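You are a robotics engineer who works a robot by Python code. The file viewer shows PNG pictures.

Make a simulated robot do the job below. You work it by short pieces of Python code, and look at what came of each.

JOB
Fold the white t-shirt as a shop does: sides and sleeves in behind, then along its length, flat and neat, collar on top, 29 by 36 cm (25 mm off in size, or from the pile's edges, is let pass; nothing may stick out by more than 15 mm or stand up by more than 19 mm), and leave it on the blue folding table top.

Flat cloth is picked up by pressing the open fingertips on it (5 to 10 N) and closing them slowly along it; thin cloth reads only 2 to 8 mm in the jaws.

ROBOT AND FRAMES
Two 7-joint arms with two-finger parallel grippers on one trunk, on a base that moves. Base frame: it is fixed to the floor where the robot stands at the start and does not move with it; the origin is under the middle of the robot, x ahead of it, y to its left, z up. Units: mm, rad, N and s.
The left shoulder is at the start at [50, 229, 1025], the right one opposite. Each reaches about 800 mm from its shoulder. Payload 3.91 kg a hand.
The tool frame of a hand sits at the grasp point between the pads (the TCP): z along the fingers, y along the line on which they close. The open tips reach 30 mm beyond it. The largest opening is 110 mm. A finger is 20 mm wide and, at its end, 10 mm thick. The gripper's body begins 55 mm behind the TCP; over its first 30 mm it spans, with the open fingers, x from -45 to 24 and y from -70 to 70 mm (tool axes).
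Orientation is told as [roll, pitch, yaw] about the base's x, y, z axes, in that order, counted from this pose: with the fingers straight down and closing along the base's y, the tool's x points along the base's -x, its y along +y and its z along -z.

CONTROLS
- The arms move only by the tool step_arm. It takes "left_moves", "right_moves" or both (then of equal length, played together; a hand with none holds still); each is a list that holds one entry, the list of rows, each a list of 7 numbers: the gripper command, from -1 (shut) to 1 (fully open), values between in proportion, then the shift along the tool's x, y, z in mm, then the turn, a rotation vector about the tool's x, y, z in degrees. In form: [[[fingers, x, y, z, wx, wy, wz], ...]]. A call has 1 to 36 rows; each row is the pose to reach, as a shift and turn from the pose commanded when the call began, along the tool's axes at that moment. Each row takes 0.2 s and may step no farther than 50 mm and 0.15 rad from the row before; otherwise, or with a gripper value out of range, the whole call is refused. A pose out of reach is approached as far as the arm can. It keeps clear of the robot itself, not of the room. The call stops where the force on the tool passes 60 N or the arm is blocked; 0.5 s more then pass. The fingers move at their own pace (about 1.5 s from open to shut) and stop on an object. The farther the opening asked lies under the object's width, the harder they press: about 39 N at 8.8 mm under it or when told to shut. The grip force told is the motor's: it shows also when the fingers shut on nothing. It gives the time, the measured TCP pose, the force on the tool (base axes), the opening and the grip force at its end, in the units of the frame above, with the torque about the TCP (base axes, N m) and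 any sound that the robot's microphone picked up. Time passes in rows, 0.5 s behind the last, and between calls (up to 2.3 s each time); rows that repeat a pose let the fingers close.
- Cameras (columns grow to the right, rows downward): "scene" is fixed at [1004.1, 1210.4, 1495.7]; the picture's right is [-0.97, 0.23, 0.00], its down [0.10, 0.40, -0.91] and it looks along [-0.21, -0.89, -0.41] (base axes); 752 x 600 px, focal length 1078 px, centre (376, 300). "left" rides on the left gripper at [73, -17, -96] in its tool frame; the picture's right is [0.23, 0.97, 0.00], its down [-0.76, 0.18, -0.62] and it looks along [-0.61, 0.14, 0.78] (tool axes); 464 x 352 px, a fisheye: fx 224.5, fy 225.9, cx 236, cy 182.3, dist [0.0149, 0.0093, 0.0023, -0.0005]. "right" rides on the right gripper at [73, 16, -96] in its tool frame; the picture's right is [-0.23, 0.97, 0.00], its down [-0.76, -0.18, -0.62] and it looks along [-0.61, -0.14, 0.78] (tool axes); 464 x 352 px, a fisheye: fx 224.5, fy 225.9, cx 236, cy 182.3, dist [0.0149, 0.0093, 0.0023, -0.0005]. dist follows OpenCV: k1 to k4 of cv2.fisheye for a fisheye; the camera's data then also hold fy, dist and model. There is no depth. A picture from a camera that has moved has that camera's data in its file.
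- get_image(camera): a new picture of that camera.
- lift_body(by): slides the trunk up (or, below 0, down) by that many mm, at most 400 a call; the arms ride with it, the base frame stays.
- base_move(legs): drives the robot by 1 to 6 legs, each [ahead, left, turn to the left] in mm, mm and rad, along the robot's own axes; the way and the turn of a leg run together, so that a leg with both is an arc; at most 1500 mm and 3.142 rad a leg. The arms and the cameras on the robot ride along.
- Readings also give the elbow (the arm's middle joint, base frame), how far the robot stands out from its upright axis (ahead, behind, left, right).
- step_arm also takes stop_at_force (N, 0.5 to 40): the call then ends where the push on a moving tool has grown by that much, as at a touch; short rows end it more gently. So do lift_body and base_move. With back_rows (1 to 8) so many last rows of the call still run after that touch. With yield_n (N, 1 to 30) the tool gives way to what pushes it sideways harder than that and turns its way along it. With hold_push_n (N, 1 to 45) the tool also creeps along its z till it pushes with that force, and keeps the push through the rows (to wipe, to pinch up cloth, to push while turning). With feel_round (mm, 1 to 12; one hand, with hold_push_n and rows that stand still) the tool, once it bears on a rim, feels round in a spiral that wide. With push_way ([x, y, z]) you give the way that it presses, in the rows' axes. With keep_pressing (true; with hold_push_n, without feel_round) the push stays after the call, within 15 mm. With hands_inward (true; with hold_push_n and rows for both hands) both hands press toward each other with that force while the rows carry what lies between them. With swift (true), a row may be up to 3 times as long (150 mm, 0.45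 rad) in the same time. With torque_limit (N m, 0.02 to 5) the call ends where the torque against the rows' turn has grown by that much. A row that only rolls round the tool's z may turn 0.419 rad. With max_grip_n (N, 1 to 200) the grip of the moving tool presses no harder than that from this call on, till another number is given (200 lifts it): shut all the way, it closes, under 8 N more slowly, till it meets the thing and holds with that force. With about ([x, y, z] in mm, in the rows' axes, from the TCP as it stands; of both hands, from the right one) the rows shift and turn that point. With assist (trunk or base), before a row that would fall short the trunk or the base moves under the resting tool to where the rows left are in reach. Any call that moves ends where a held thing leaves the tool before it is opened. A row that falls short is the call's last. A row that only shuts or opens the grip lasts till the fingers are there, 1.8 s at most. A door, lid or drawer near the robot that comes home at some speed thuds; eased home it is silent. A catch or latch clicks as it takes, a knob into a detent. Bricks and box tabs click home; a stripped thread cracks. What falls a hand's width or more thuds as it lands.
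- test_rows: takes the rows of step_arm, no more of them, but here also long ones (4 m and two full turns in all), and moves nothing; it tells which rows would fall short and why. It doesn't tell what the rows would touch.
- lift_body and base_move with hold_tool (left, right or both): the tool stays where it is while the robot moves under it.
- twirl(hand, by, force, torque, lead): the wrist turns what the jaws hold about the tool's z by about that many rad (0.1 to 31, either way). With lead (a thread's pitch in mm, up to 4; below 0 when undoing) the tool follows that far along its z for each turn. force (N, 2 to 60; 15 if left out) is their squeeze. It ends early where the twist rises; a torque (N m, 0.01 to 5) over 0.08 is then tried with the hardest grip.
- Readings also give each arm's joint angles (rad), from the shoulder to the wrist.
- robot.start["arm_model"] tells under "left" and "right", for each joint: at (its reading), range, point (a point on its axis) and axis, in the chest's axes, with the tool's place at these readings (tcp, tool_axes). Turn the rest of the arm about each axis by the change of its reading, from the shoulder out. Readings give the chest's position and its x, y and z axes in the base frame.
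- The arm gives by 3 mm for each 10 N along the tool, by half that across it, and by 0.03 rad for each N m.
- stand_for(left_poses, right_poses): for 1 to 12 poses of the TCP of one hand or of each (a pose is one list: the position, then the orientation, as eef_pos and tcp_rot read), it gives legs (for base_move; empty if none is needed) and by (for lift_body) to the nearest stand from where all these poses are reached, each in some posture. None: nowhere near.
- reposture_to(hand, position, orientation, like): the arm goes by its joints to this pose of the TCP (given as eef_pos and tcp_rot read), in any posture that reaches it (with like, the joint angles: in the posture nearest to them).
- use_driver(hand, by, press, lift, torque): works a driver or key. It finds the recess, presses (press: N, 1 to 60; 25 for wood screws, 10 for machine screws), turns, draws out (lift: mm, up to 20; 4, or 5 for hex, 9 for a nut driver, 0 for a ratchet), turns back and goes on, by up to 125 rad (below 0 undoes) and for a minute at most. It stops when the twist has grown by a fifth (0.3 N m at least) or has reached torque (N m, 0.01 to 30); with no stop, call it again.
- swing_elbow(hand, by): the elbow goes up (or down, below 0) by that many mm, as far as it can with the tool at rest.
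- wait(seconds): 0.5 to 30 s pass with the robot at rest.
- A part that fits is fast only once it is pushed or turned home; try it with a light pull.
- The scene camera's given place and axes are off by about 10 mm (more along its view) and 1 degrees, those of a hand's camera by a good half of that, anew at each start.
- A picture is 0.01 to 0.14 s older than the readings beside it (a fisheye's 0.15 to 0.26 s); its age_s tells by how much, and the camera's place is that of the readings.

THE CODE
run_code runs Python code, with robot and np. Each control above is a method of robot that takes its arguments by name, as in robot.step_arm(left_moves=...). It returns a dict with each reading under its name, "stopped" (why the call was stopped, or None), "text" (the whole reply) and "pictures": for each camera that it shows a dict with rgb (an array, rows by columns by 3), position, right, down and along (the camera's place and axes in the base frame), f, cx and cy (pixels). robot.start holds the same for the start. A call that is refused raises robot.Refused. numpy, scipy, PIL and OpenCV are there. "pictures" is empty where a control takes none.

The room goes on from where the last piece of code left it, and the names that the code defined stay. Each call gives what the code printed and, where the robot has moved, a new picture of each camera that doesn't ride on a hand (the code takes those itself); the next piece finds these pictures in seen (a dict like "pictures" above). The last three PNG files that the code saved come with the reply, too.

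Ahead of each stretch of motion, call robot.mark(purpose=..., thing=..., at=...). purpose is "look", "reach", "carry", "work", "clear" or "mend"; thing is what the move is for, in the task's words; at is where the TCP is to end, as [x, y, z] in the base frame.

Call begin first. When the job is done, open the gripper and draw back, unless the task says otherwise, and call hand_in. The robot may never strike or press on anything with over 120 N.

Request:
begin()

```text
The code runs in /workdir/runs/start0.
time_s: 0.0
left_eef_pos: [348.2, 19.7, 1145.3]
left_tcp_rot: [0.006, 0.003, -0.007]
left_force: [0.0, 0.0, 0.0]
left_moment: [0.0, 0.0, 0.0]
left_gripper_width: 110.0
left_grasp_force: 0.0
left_joint angles: [2.569, 0.241, -1.836, 1.468, -0.618, 1.712, -1.99]
left_elbow: [220.0, 283.9, 1279.0]
right_eef_pos: [359.6, -313.6, 1119.6]
right_tcp_rot: [-0.002, 0.007, 0.002]
right_force: [0.0, 0.0, 0.0]
right_moment: [0.0, 0.0, 0.0]
right_gripper_width: 110.0
right_grasp_force: 0.1
right_joint angles: [-0.159, 2.325, 0.609, 1.712, -0.763, 1.763, -2.621]
right_elbow: [101.2, -447.2, 1239.9]
trunk travel left (down, up): [-245.0, 258.0]
robot x, y, heading: [-0.5, 1.0, -0.0]
stands out: [410.0, 300.0, 350.0, 520.0]
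chest position: [0.0, -0.1, 1025.1]
chest axes: [[1.0, 0.0, 0.0], [0.0, 1.0, 0.0], [0.0, 0.0, 1.0]]
at 0 s; pictures: scene
```

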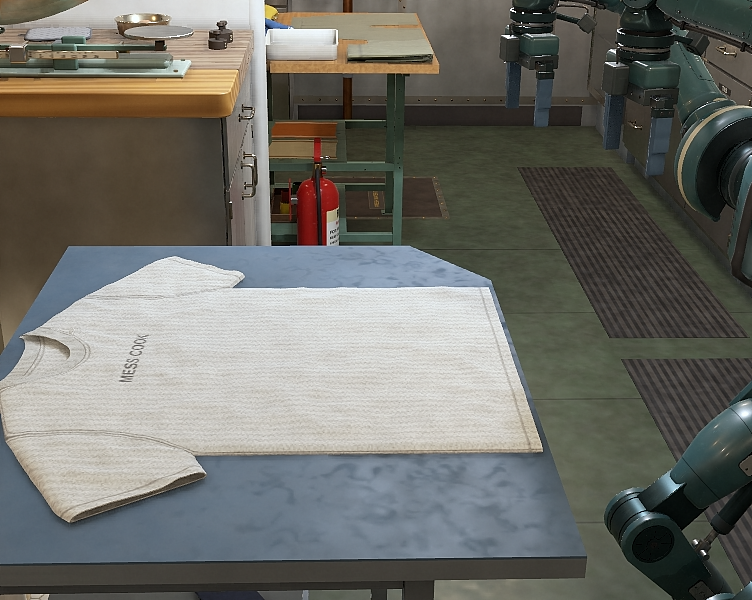

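```python
from PIL import Image
import json
print(robot.start.keys())
for k,v in robot.start.items():
    if k not in('pictures','text'): print(k,v)
P={}
for c in ['scene','left','right']:
    r=robot.get_image(camera=c)
    p=r['pictures'][c]; P[c]=p
    print(c,{k:v for k,v in p.items() if k!='rgb'})
    im=Image.fromarray(p['rgb']); im=im.resize((im.width*2,im.height*2),Image.LANCZOS); im.save(c+'.png')
```

```text
dict_keys(['stopped', 'text', 'time_s', 'left_eef_pos', 'left_tcp_rot', 'left_force', 'left_moment', 'left_gripper_width', 'left_grasp_force', 'left_joint angles', 'left_elbow', 'right_eef_pos', 'right_tcp_rot', 'right_force', 'right_moment', 'right_gripper_width', 'right_grasp_force', 'right_joint angles', 'right_elbow', 'trunk travel left (down, up)', 'robot x, y, heading', 'stands out', 'chest position', 'chest axes', 'pictures', 'arm_model'])
stopped None
time_s 0.0
left_eef_pos [348.2, 19.7, 1145.3]
left_tcp_rot [0.006, 0.003, -0.007]
left_force [0.0, 0.0, 0.0]
left_moment [0.0, 0.0, 0.0]
left_gripper_width 110.0
left_grasp_force 0.0
left_joint angles [2.569, 0.241, -1.836, 1.468, -0.618, 1.712, -1.99]
left_elbow [220.0, 283.9, 1279.0]
right_eef_pos [359.6, -313.6, 1119.6]
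right_tcp_rot [-0.002, 0.007, 0.002]
right_force [0.0, 0.0, 0.0]
right_moment [0.0, 0.0, 0.0]
right_gripper_width 110.0
right_grasp_force 0.1
right_joint angles [-0.159, 2.325, 0.609, 1.712, -0.763, 1.763, -2.621]
right_elbow [101.2, -447.2, 1239.9]
trunk travel left (down, up) [-245.0, 258.0]
robot x, y, heading [-0.5, 1.0, -0.0]
stands out [410.0, 300.0, 350.0, 520.0]
chest position [0.0, -0.1, 1025.1]
chest axes [[1.0, 0.0, 0.0], [0.0, 1.0, 0.0], [0.0, 0.0, 1.0]]
arm_model {'left': {'at': [2.56912, 0.24068, -1.83661, 1.46852, -0.61854, 1.71199, -1.98985], 'range': [[-1.15192, 2.96706], [-0.40143, 2.56563], [-2.56563, 2.56563], [0.03491, 2.51327], [-2.86234, 2.86234], [-2.00713, 2.00713], [-3.00197, 3.00197]], 'point': [[50.0, 164.6, 0.0], [50.0, 229.0, 0.0], [98.9, 251.2, 75.9], [220.0, 284.1, 254.1], [267.9, 203.6, 283.1], [349.0, 18.4, 310.4], [348.8, 18.7, 255.4]], 'axis': [[0.0, -1.0, 0.0], [-0.8405, 0.0, 0.5417], [-0.5261, -0.2383, -0.8163], [0.7771, 0.2551, -0.5753], [-0.3973, 0.9079, -0.134], [0.9162, 0.4008, -0.0008], [0.0035, -0.0059, 1.0]], 'slides': [False, False, False, False, False, False, False], 'tcp': [348.3, 19.5, 120.4], 'tool_axes': [[-1.0, 0.0067, 0.0036], [0.0067, 1.0, 0.0059], [-0.0035, 0.0059, -1.0]]}, 'right': {'at': [-0.15848, 2.32443, 0.60929, 1.71252, -0.76271, 1.76331, -2.62079], 'range': [[-1.15192, 2.96706], [-0.40143, 2.56563], [-2.56563, 2.56563], [0.03491, 2.51327], [-2.86234, 2.86234], [-2.00713, 2.00713], [-3.00197, 3.00197]], 'point': [[50.0, -164.6, 0.0], [50.0, -229.0, 0.0], [60.0, -296.8, 62.8], [101.0, -447.2, 215.1], [187.4, -413.4, 247.0], [361.1, -313.3, 284.6], [360.7, -313.4, 229.6]], 'axis': [[0.0, -1.0, 0.0], [-0.9875, 0.0, 0.1578], [0.108, -0.7291, 0.6758], [-0.4707, 0.5612, 0.6808], [0.8516, 0.4907, 0.1843], [-0.4996, 0.8662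, 0.0024], [-0.0074, -0.0015, -1.0]], 'slides': [False, False, False, False, False, False, False], 'tcp': [359.7, -313.6, 94.6], 'tool_axes': [[-1.0, -0.0023, 0.0074], [-0.0023, 1.0, -0.0015], [-0.0074, -0.0015, -1.0]]}}
scene {'position': array([1004.1, 1210.4, 1495.7]), 'right': array([-0.9721,  0.2345,  0.    ]), 'down': array([ 0.097 ,  0.4019, -0.9105]), 'along': array([-0.2136, -0.8851, -0.4134]), 'f': 1078.0, 'cx': 376.0, 'cy': 300.0, 'age_s': 0.097}
left {'position': array([ 275.4,    2.6, 1241.2]), 'right': array([-0.222 ,  0.975 ,  0.0062]), 'down': array([0.7641, 0.17  , 0.6223]), 'along': array([ 0.6058,  0.1429, -0.7828]), 'f': 224.5, 'cx': 236.0, 'cy': 182.3, 'fy': 225.9, 'dist': array([ 0.0149,  0.0093,  0.0023, -0.0005]), 'model': 'fisheye', 'age_s': 0.202}
right {'position': array([ 287.8, -297.6, 1215.3]), 'right': array([ 0.2236,  0.9747, -0.0028]), 'down': array([ 0.7664, -0.174 ,  0.6184]), 'along': array([ 0.6022, -0.1404, -0.7859]), 'f': 224.5, 'cx': 236.0, 'cy': 182.3, 'fy': 225.9, 'dist': array([ 0.0149,  0.0093,  0.0023, -0.0005]), 'model': 'fisheye', 'age_s': 0.222}
at 0 s; pictures: scene.png, left.png, right.png
```

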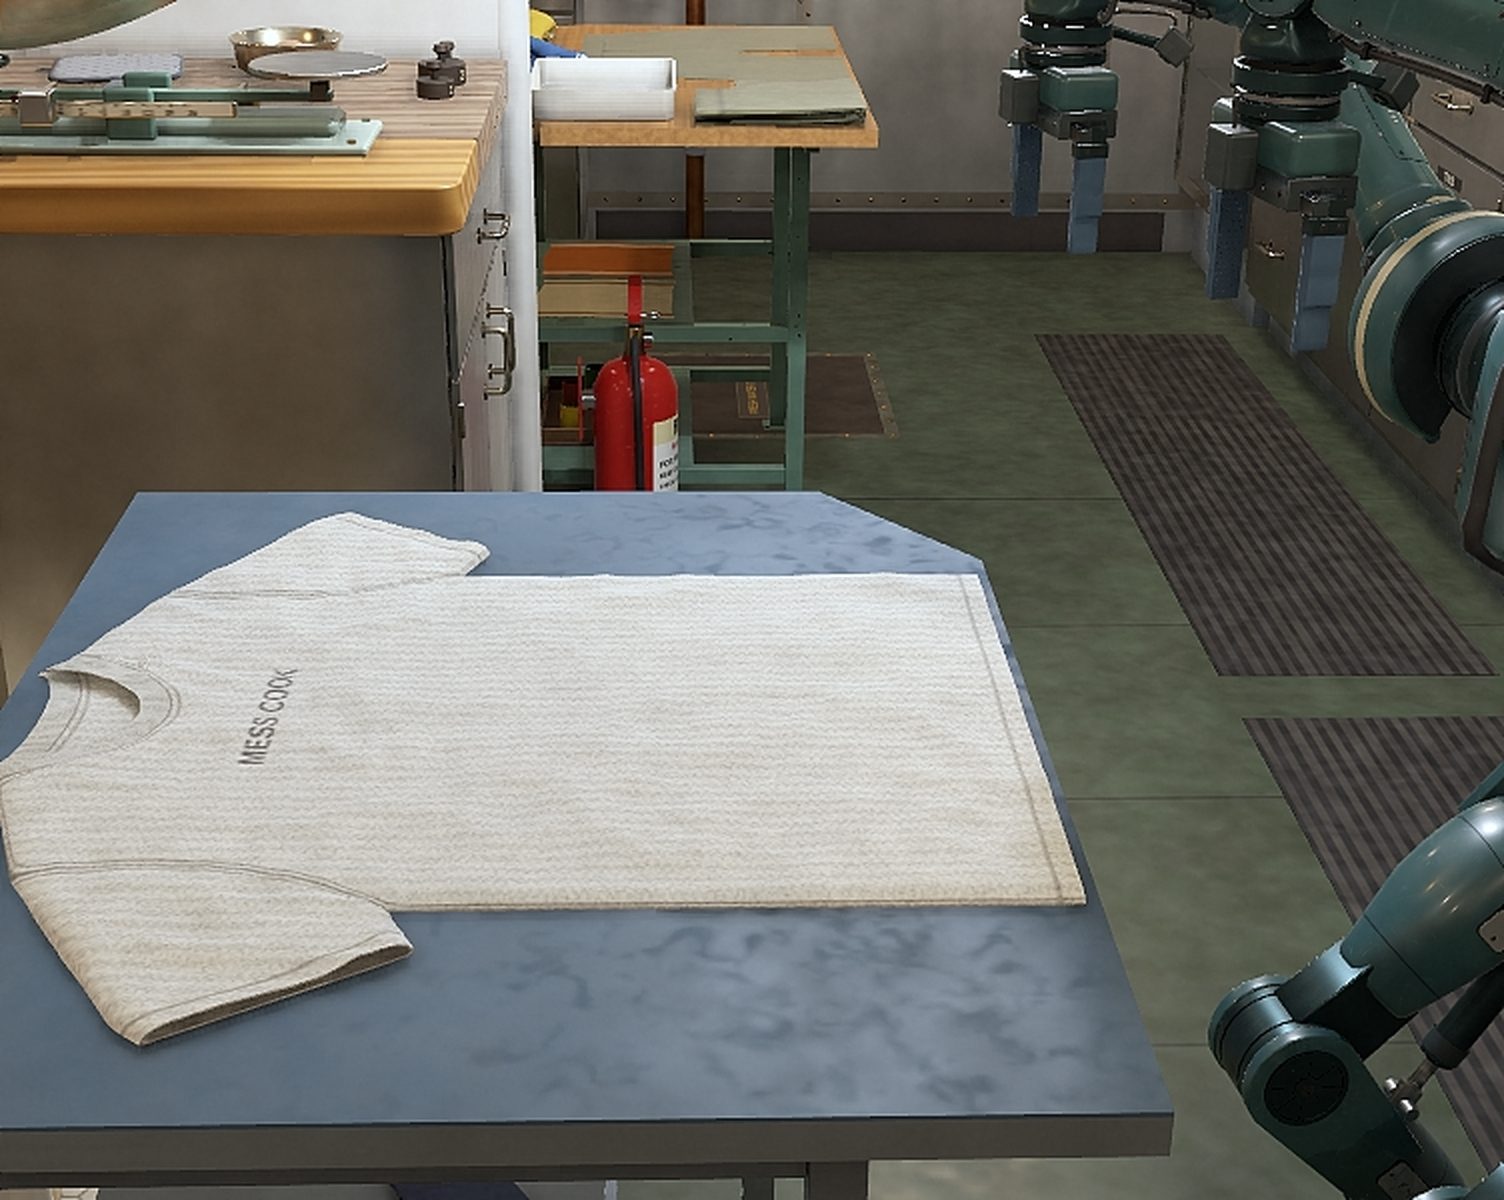

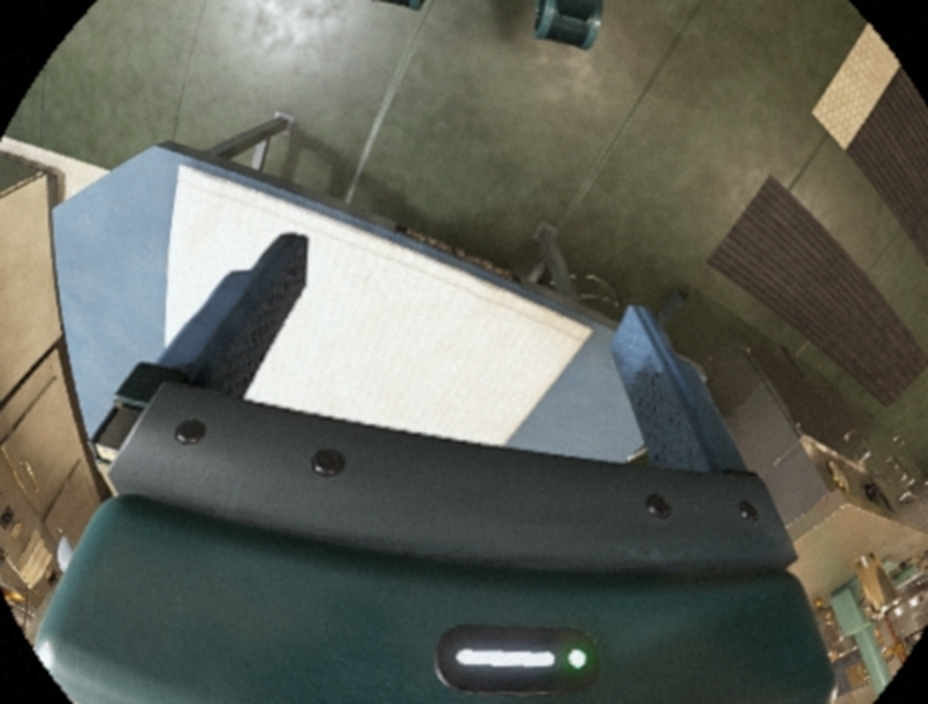

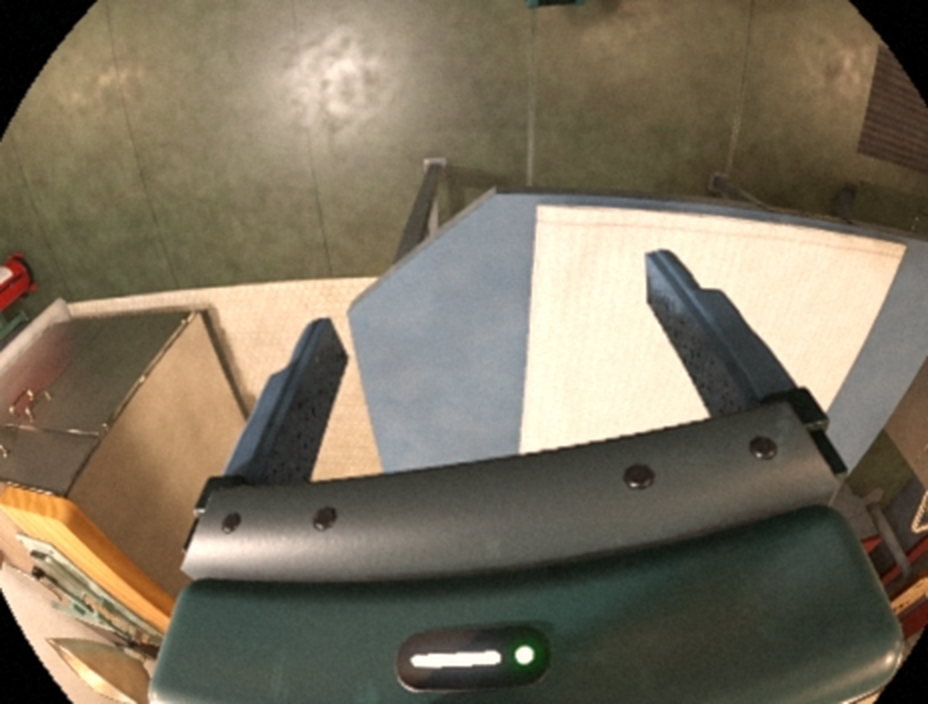

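```python
import cv2
def ray(p,u,v):
    if p.get('model')=='fisheye':
        K=np.array([[p['f'],0,p['cx']],[0,p['fy'],p['cy']],[0,0,1]])
        x=(u-p['cx'])/p['f']; y=(v-p['cy'])/p['fy']
        td=np.hypot(x,y); t=td; k=p['dist']
        for _ in range(20):
            t=td/(1+k[0]*t**2+k[1]*t**4+k[2]*t**6+k[3]*t**8)
        d=np.array([np.sin(t)*x/max(td,1e-9),np.sin(t)*y/max(td,1e-9),np.cos(t)])
    else:
        d=np.array([(u-p['cx'])/p['f'],(v-p['cy'])/p['f'],1])
    d=d[0]*p['right']+d[1]*p['down']+d[2]*p['along']
    return np.array(p['position'],float),d/np.linalg.norm(d)
def proj(p,X):
    X=np.asarray(X,float)-p['position']
    x=X@p['right'];y=X@p['down'];z=X@p['along']
    if p.get('model')=='fisheye':
        r=np.hypot(x,y)+1e-9;t=np.arctan2(r,z);k=p['dist']
        td=t*(1+k[0]*t**2+k[1]*t**4+k[2]*t**6+k[3]*t**8)
        return p['cx']+p['f']*td*x/r,p['cy']+p['fy']*td*y/r
    return p['cx']+p['f']*x/z,p['cy']+p['f']*y/z
def tri(obs):
    A=np.zeros((3,3));b=np.zeros(3)
    for p,u,v in obs:
        o,d=ray(p,u,v);M=np.eye(3)-np.outer(d,d);A+=M;b+=M@o
    X=np.linalg.solve(A,b)
    return X.round(1),[tuple(np.round(np.array(proj(p,X))-[u,v],1)) for p,u,v in obs]
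def onz(p,u,v,z):
    o,d=ray(p,u,v);return o+d*(z-o[2])/d[2]
S,L,R=P['scene'],P['left'],P['right']
h=lambda a:(a-0.5)/2
print('hem R',tri([(S,h(978),h(574)),(L,h(179),h(165)),(R,h(537),h(206))]))
print('hem L',tri([(S,h(1086),h(904)),(L,h(593),h(330)),(R,h(906),h(246))]))
print('tab c1',tri([(S,h(983),h(561)),(L,h(159),h(146)),(R,h(496),h(193))]))
print('tab c2',tri([(S,h(820),h(492)),(L,h(54),h(211)),(R,h(350),h(315))]))
```

```text
hem R (array([ 435.4, -283.5,  797.7]), [(np.float64(13.3), np.float64(0.8)), (np.float64(3.0), np.float64(7.8)), (np.float64(-7.4), np.float64(2.5))])
hem L (array([540.7, 212.1, 806.9]), [(np.float64(17.3), np.float64(2.2)), (np.float64(-1.3), np.float64(4.3)), (np.float64(-3.7), np.float64(2.5))])
tab c1 (array([ 417.5, -318.5,  790.2]), [(np.float64(13.7), np.float64(2.1)), (np.float64(1.9), np.float64(7.9)), (np.float64(-6.6), np.float64(2.9))])
tab c2 (array([ 511.1, -511.3,  786.9]), [(np.float64(8.6), np.float64(1.3)), (np.float64(4.1), np.float64(6.5)), (np.float64(-6.8), np.float64(0.4))])
at 0 s; pictures: none, as the robot has not moved
```

```python
from scipy.spatial.transform import Rotation as Rot
from PIL import ImageDraw
R0=np.diag([-1.,1,-1])
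def Rm(rpy): return Rot.from_euler('xyz',rpy).as_matrix()@R0
st=robot.start
def crop(p,box,s,name,pts=[]):
    im=Image.fromarray(p['rgb']).crop(box); im=im.resize((im.width*s,im.height*s),Image.BICUBIC)
    d=ImageDraw.Draw(im)
    for (u,v) in pts:
        x=(u+0.5-box[0])*s;y=(v+0.5-box[1])*s
        d.ellipse([x-3,y-3,x+3,y+3],outline=(255,0,0))
    im.save(name)
def tips(pos,rpy,w):
    Rr=Rm(rpy);out=[]
    for sy in(-1,1):
        for sx in(-1,1):
            for t in (0,10):
                out.append(np.array(pos)+Rr@np.array([sx*10,sy*(w/2+t),30]))
    return out
tl=tips(st['left_eef_pos'],st['left_tcp_rot'],110);tr=tips(st['right_eef_pos'],st['right_tcp_rot'],110)
crop(S,(480,40,700,200),6,'a.png',[proj(S,x) for x in tl+tr])
crop(L,(60,60,400,240),4,'b.png',[proj(L,x) for x in tl])
crop(R,(120,70,460,250),4,'c.png',[proj(R,x) for x in tr])
```

```text
at 0 s; pictures: a.png, b.png, c.png
```

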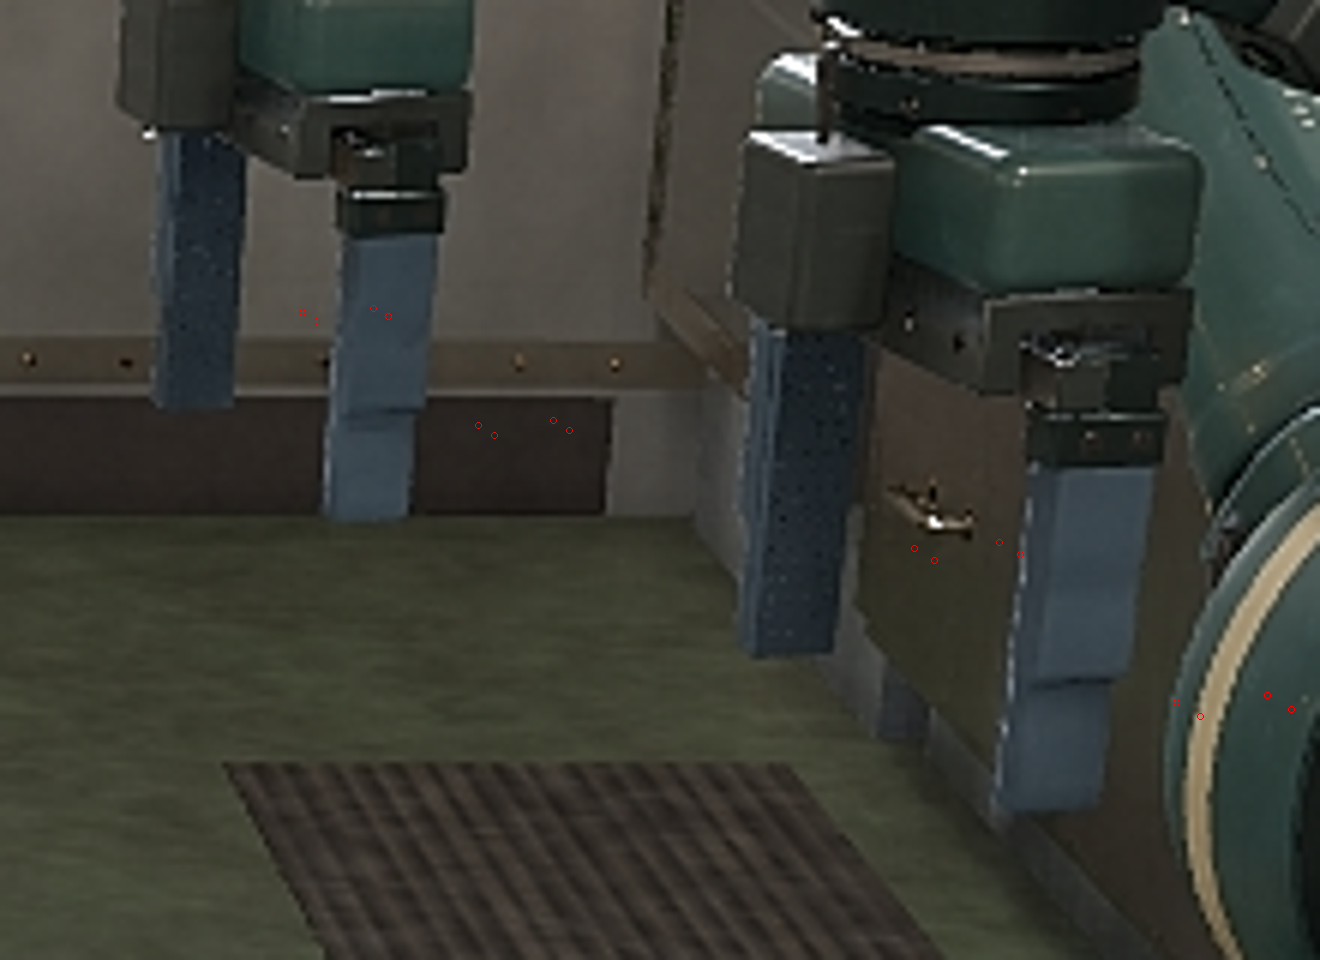

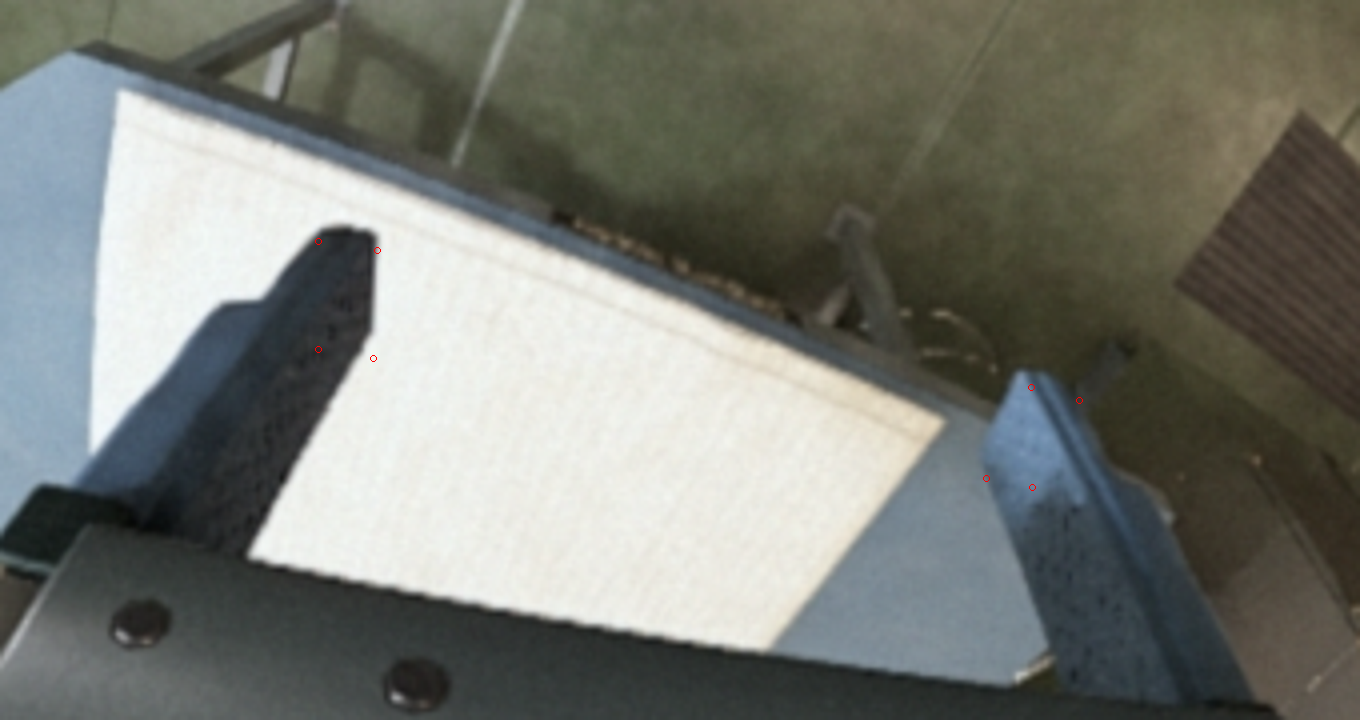

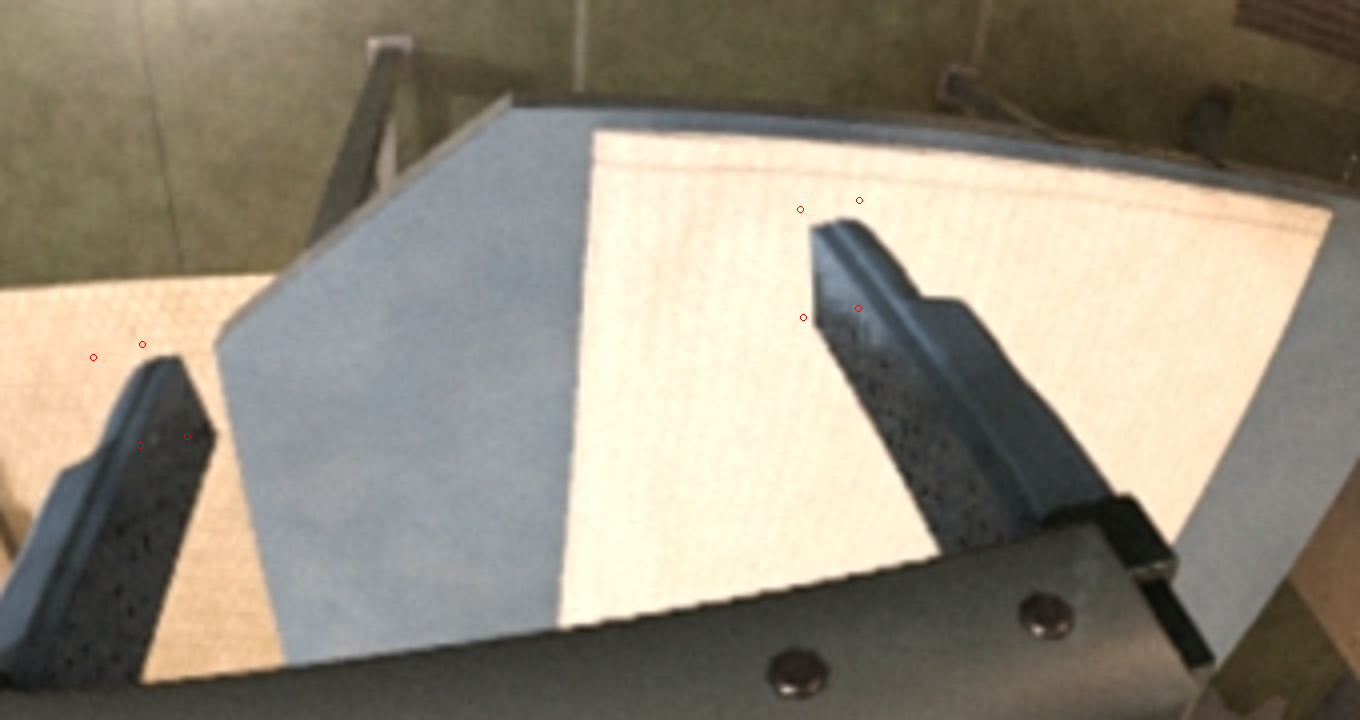

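```python
from scipy.optimize import least_squares
def adj(p,c):
    q=dict(p); A=np.array([p['right'],p['down'],p['along']]).T
    U,_,Vt=np.linalg.svd(A);A=U@Vt
    q['position']=np.array(p['position'])+A@c[:3]
    B=A@Rot.from_rotvec(c[3:6]).as_matrix()
    q['right'],q['down'],q['along']=B[:,0],B[:,1],B[:,2]
    return q
def tp(side,v,r=st): return np.array(r[side+'_eef_pos'])+Rm(r[side+'_tcp_rot'])@np.array(v,float)
cS=lambda x,y:(480+x/6-.5,40+y/6-.5)
cL=lambda x,y:(60+x/4-.5,60+y/4-.5)
cR=lambda x,y:(120+x/4-.5,70+y/4-.5)
known=[('S',tp('right',[0,-55,30]),cS(199,408),1.5),('S',tp('right',[0,65,30]),cS(372,519),1.5),
('S',tp('left',[0,-55,30]),cS(795,655),1.5),('S',tp('left',[0,65,30]),cS(1055,808),1.5),
('L',tp('left',[0,-55,30]),cL(373,284),1.5),('L',tp('left',[0,55,30]),cL(1002,409),1.5),
('R',tp('right',[0,55,30]),cR(813,277),1.5),('R',tp('right',[0,-55,30]),cR(196,396),1.5)]
shared=[[('S',(h(978),h(574))),('L',cL(119,90)),('R',cR(594,130))],
[('S',(h(1086),h(904))),('L',cL(946,421)),('R',cR(1333,211))],
[('S',(h(983),h(561))),('L',cL(76,53)),('R',cR(512,108))],
[('S',(h(820),h(492))),('L',(h(54),h(211))),('R',cR(217,347))]]
floor=[[('L',(h(284),h(120))),('R',cR(390,45))],[('L',cL(852,215)),('R',cR(958,78))]]
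def res(x):
    C={'S':adj(S,x[0:6]),'L':adj(L,x[6:12]),'R':adj(R,x[12:18])}
    r=list(x[0:3]/[8,8,15])+list(x[3:6]/0.017)+list(x[6:9]/4)+list(x[9:12]/0.01)+list(x[12:15]/4)+list(x[15:18]/0.01)
    for c,X,uv,s in known: r+=list((np.array(proj(C[c],X))-uv)/s)
    for i,o in enumerate(shared):
        X=[x[19+2*i],x[20+2*i],x[18]+(3 if i<2 else 0)]
        for c,uv in o: r+=list((np.array(proj(C[c],X))-uv)/0.8)
    for i,o in enumerate(floor):
        X=[x[27+2*i],x[28+2*i],5]
        for c,uv in o: r+=list((np.array(proj(C[c],X))-uv)/1.5)
    return np.array(r)
x0=np.r_[np.zeros(18),800,435,-283,540,212,417,-318,511,-511,450,-400,600,300]
sol=least_squares(res,x0,x_scale='jac');x=sol.x
np.set_printoptions(suppress=True,precision=3,linewidth=150)
print(x);print(sol.fun.round(1))
print('sd',np.sqrt(np.diag(np.linalg.inv(sol.jac.T@sol.jac)))[18:27])
CS,CL,CR=x[0:6].copy(),x[6:12].copy(),x[12:18].copy();ZT=x[18]
S2=adj(S,CS)
for n,uv in dict(t1=(136,492),t2=(820,492),t3=(983,561),t4=(1173,1112),t5=(0,1129),t6=(0,707),hemR=(978,574),hemL=(1086,904),pitR=(467,574),pitL=(390,910),slR1=(490,552),slR2=(350,513),slL1=(412,950),slL2=(138,1045),shL=(12,880),shR=(165,597),nkR=(42,673),nkL=(0,765)).items():
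    print(n,onz(S2,h(uv[0]),h(uv[1]),ZT).round())
```

```text
[   6.994   -5.754  -15.647    0.007    0.019   -0.005   -0.072    3.433   -0.71    -0.005    0.007   -0.008   -3.505   -0.006   -4.978    0.006
   -0.003    0.004  817.986  418.093 -273.789  524.303  209.052  401.125 -306.754  488.846 -486.644  520.395 -462.152  694.826  333.919]
[ 0.9 -0.7 -1.   0.4  1.1 -0.3 -0.   0.9 -0.2 -0.5  0.7 -0.8 -0.9 -0.  -1.2  0.6 -0.3  0.4 -0.3 -0.4 -0.3  0.1  0.6 -0.4  0.4  0.1  0.1 -0.7 -0.1
  0.7  0.  -0.2 -0.2  0.6 -0.3  0.6  0.5  0.1 -0.6 -0.3 -0.  -0.3  0.2 -0.2  0.3  0.4  0.1 -0.  -1.   0.6  0.6 -0.4 -0.   0.   0.3  0.2 -0.3 -0.1
  0.  -0.7  0.2  0.7  0.3  0.3 -0.4 -0.2]
sd [2.296 2.009 1.881 2.778 2.906 2.007 1.955 2.432 3.062]
t1 [1075. -617.  818.]
t2 [ 489. -487.  818.]
t3 [ 401. -307.  818.]
t4 [556. 402. 818.]
t5 [1138.  277.  818.]
t6 [1166. -211.  818.]
hemR [ 415. -282.  818.]
hemL [522. 205. 818.]
pitR [ 817. -373.  818.]
pitL [927. 116. 818.]
slR1 [ 792. -414.  818.]
slR2 [ 897. -527.  818.]
slL1 [919. 162. 818.]
slL2 [1071.  220.  818.]
shL [1145.   31.  818.]
shR [1052. -380.  818.]
nkR [1139. -261.  818.]
nkL [1161. -122.  818.]
at 0 s; pictures: none, as the robot has not moved
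```

```python
a=onz(S2,h(136),h(492),ZT)-onz(S2,h(820),h(492),ZT); b=onz(S2,h(0),h(1129),ZT)-onz(S2,h(1173),h(1112),ZT); c=onz(S2,h(1173),h(1112),ZT)-onz(S2,h(983),h(561),ZT)
print(np.degrees(np.arctan2(a[1],a[0])),np.degrees(np.arctan2(b[1],b[0])),np.degrees(np.arctan2(c[1],c[0]))-90)
TH=np.radians(-12.4)
EU=np.array([np.cos(TH),np.sin(TH),0]);EV=np.array([-np.sin(TH),np.cos(TH),0]);O=np.array([468.5,-38.5,0])
def W(u,v,z=0): return O+u*EU+v*EV+np.array([0,0,ZT+z])
def T(X): d=np.array(X)-O; return np.array([d@EU,d@EV,d[2]-ZT])
def top(p,name,z=3,ur=(-100,800),vr=(-520,520),s=1.2,grid=50,pts=[]):
    # up = +u, left = +v
    us=np.arange(ur[1],ur[0],-1/s);vs=np.arange(vr[1],vr[0],-1/s)
    V,U=np.meshgrid(vs,us)
    X=O+U[...,None]*EU+V[...,None]*EV+np.array([0,0,ZT+z])
    a,b=proj(p,X)
    im=cv2.remap(p['rgb'],a.astype('f4'),b.astype('f4'),cv2.INTER_CUBIC)
    raw=im.copy()
    im=Image.fromarray(im);d=ImageDraw.Draw(im,'RGBA')
    for u in range(int(np.ceil(ur[0]/grid))*grid,ur[1]+1,grid):
        y=(ur[1]-u)*s;d.line([0,y,im.width,y],fill=(255,0,0,70 if u%100 else 120));d.text((2,y),str(u),fill=(255,255,0))
    for v in range(int(np.ceil(vr[0]/grid))*grid,vr[1]+1,grid):
        xx=(vr[1]-v)*s;d.line([xx,0,xx,im.height],fill=(255,0,0,70 if v%100 else 120));d.text((xx+2,2),str(v),fill=(255,255,0))
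    for u,v in pts:
        xx=(vr[1]-v)*s;y=(ur[1]-u)*s;d.ellipse([xx-4,y-4,xx+4,y+4],outline=(0,160,0),width=2)
    if name: im.save(name)
    return raw
top(S2,'a.png');
for n,uv in dict(t1=(136,492),t2=(820,492),t3=(983,561),t4=(1173,1112),t5=(0,1129),t6=(0,707),hemR=(978,574),hemL=(1086,904),pitR=(467,574),pitL=(390,910),slR1=(490,552),slR2=(350,513),slL1=(412,950),slL2=(138,1045),shL=(12,880),shR=(165,597),nkR=(42,673),nkL=(0,765)).items():
    print(n,T(onz(S2,h(uv[0]),h(uv[1]),ZT+(0 if n[0]=='t' else 3))).round())
```

```text
-12.539738171512962 -12.15844098638829 -12.30874864654254
t1 [ 716. -435.    0.]
t2 [ 116. -433.    0.]
t3 [  -8. -276.    0.]
t4 [ -9. 449.   0.]
t5 [586. 452.   0.]
t6 [718. -19.   0.]
hemR [   1. -242.    3.]
hemL [  1. 254.   3.]
pitR [ 411. -245.    3.]
pitL [414. 255.   3.]
slR1 [ 396. -290.    3.]
slR2 [ 522. -377.    3.]
slL1 [397. 297.   3.]
slL2 [532. 386.   3.]
shL [644. 218.   3.]
shR [ 642. -201.    3.]
nkR [701. -67.   3.]
nkL [692.  72.   3.]
at 0 s; pictures: a.png
```

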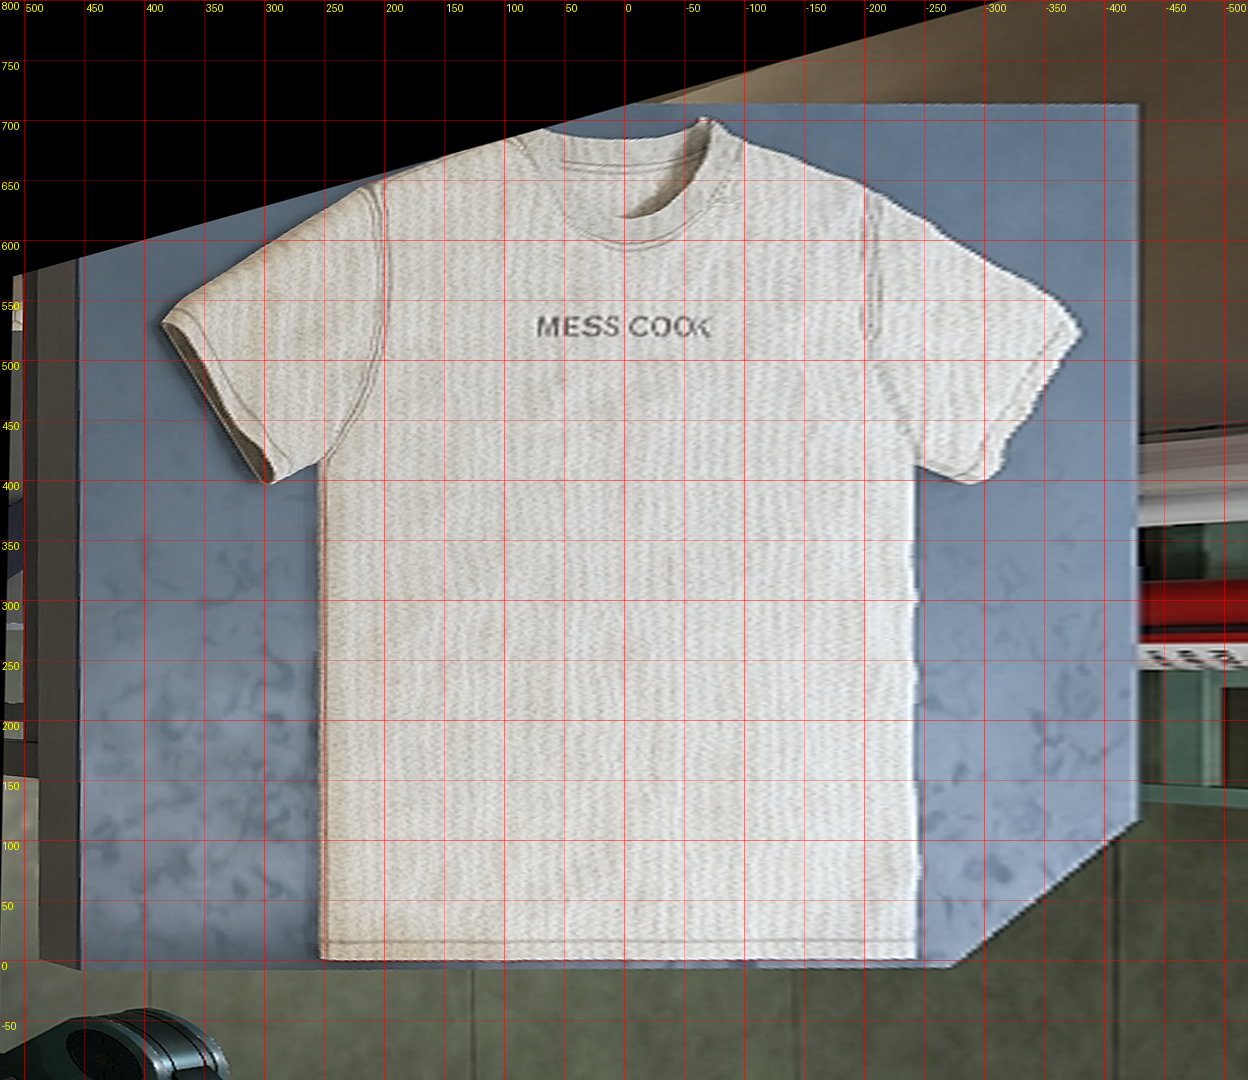

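```python
L2=adj(L,CL);R2=adj(R,CR)
def ony(p,u,v,y):
    o,d=ray(p,u,v);return o+d*(y-o[1])/d[1]
print('knee',tri([(S2,h(1280),h(1050)),(L2,h(568),h(22))]))
for uv in [(1305,1085),(1504,800),(1400,880),(1210,1030)]: print(uv,ony(S2,h(uv[0]),h(uv[1]),0).round(),ony(S2,h(uv[0]),h(uv[1]),60).round())
def avg(c,n=6):
    ps=[robot.get_image(camera=c)['pictures'][c] for _ in range(n)]
    p=dict(ps[0]);p['rgb']=np.mean([q['rgb'] for q in ps],0).astype('u1');return p
def gam(p,g=0.6):
    q=dict(p);q['rgb']=(255*(p['rgb']/255.)**g).astype('u1');return q
top(gam(L2),'a.png',z=-ZT,ur=(-1000,1500),vr=(-1500,2000),s=0.36,grid=250)
top(gam(R2),'b.png',z=-ZT,ur=(-1000,1500),vr=(-1500,2000),s=0.36,grid=250)
crop(gam(L2),(180,80,400,220),6,'c.png')
```

```text
knee (array([246.3,  93.3, 590.8]), [(np.float64(40.3), np.float64(-1.8)), (np.float64(-13.8), np.float64(14.9))])
(1305, 1085) [228.   0. 486.] [266.  60. 536.]
(1504, 800) [ 95.   0. 722.] [139.  60. 761.]
(1400, 880) [172.   0. 664.] [213.  60. 705.]
(1210, 1030) [315.   0. 552.] [349.  60. 599.]
at 0 s; pictures: a.png, b.png, c.png
```

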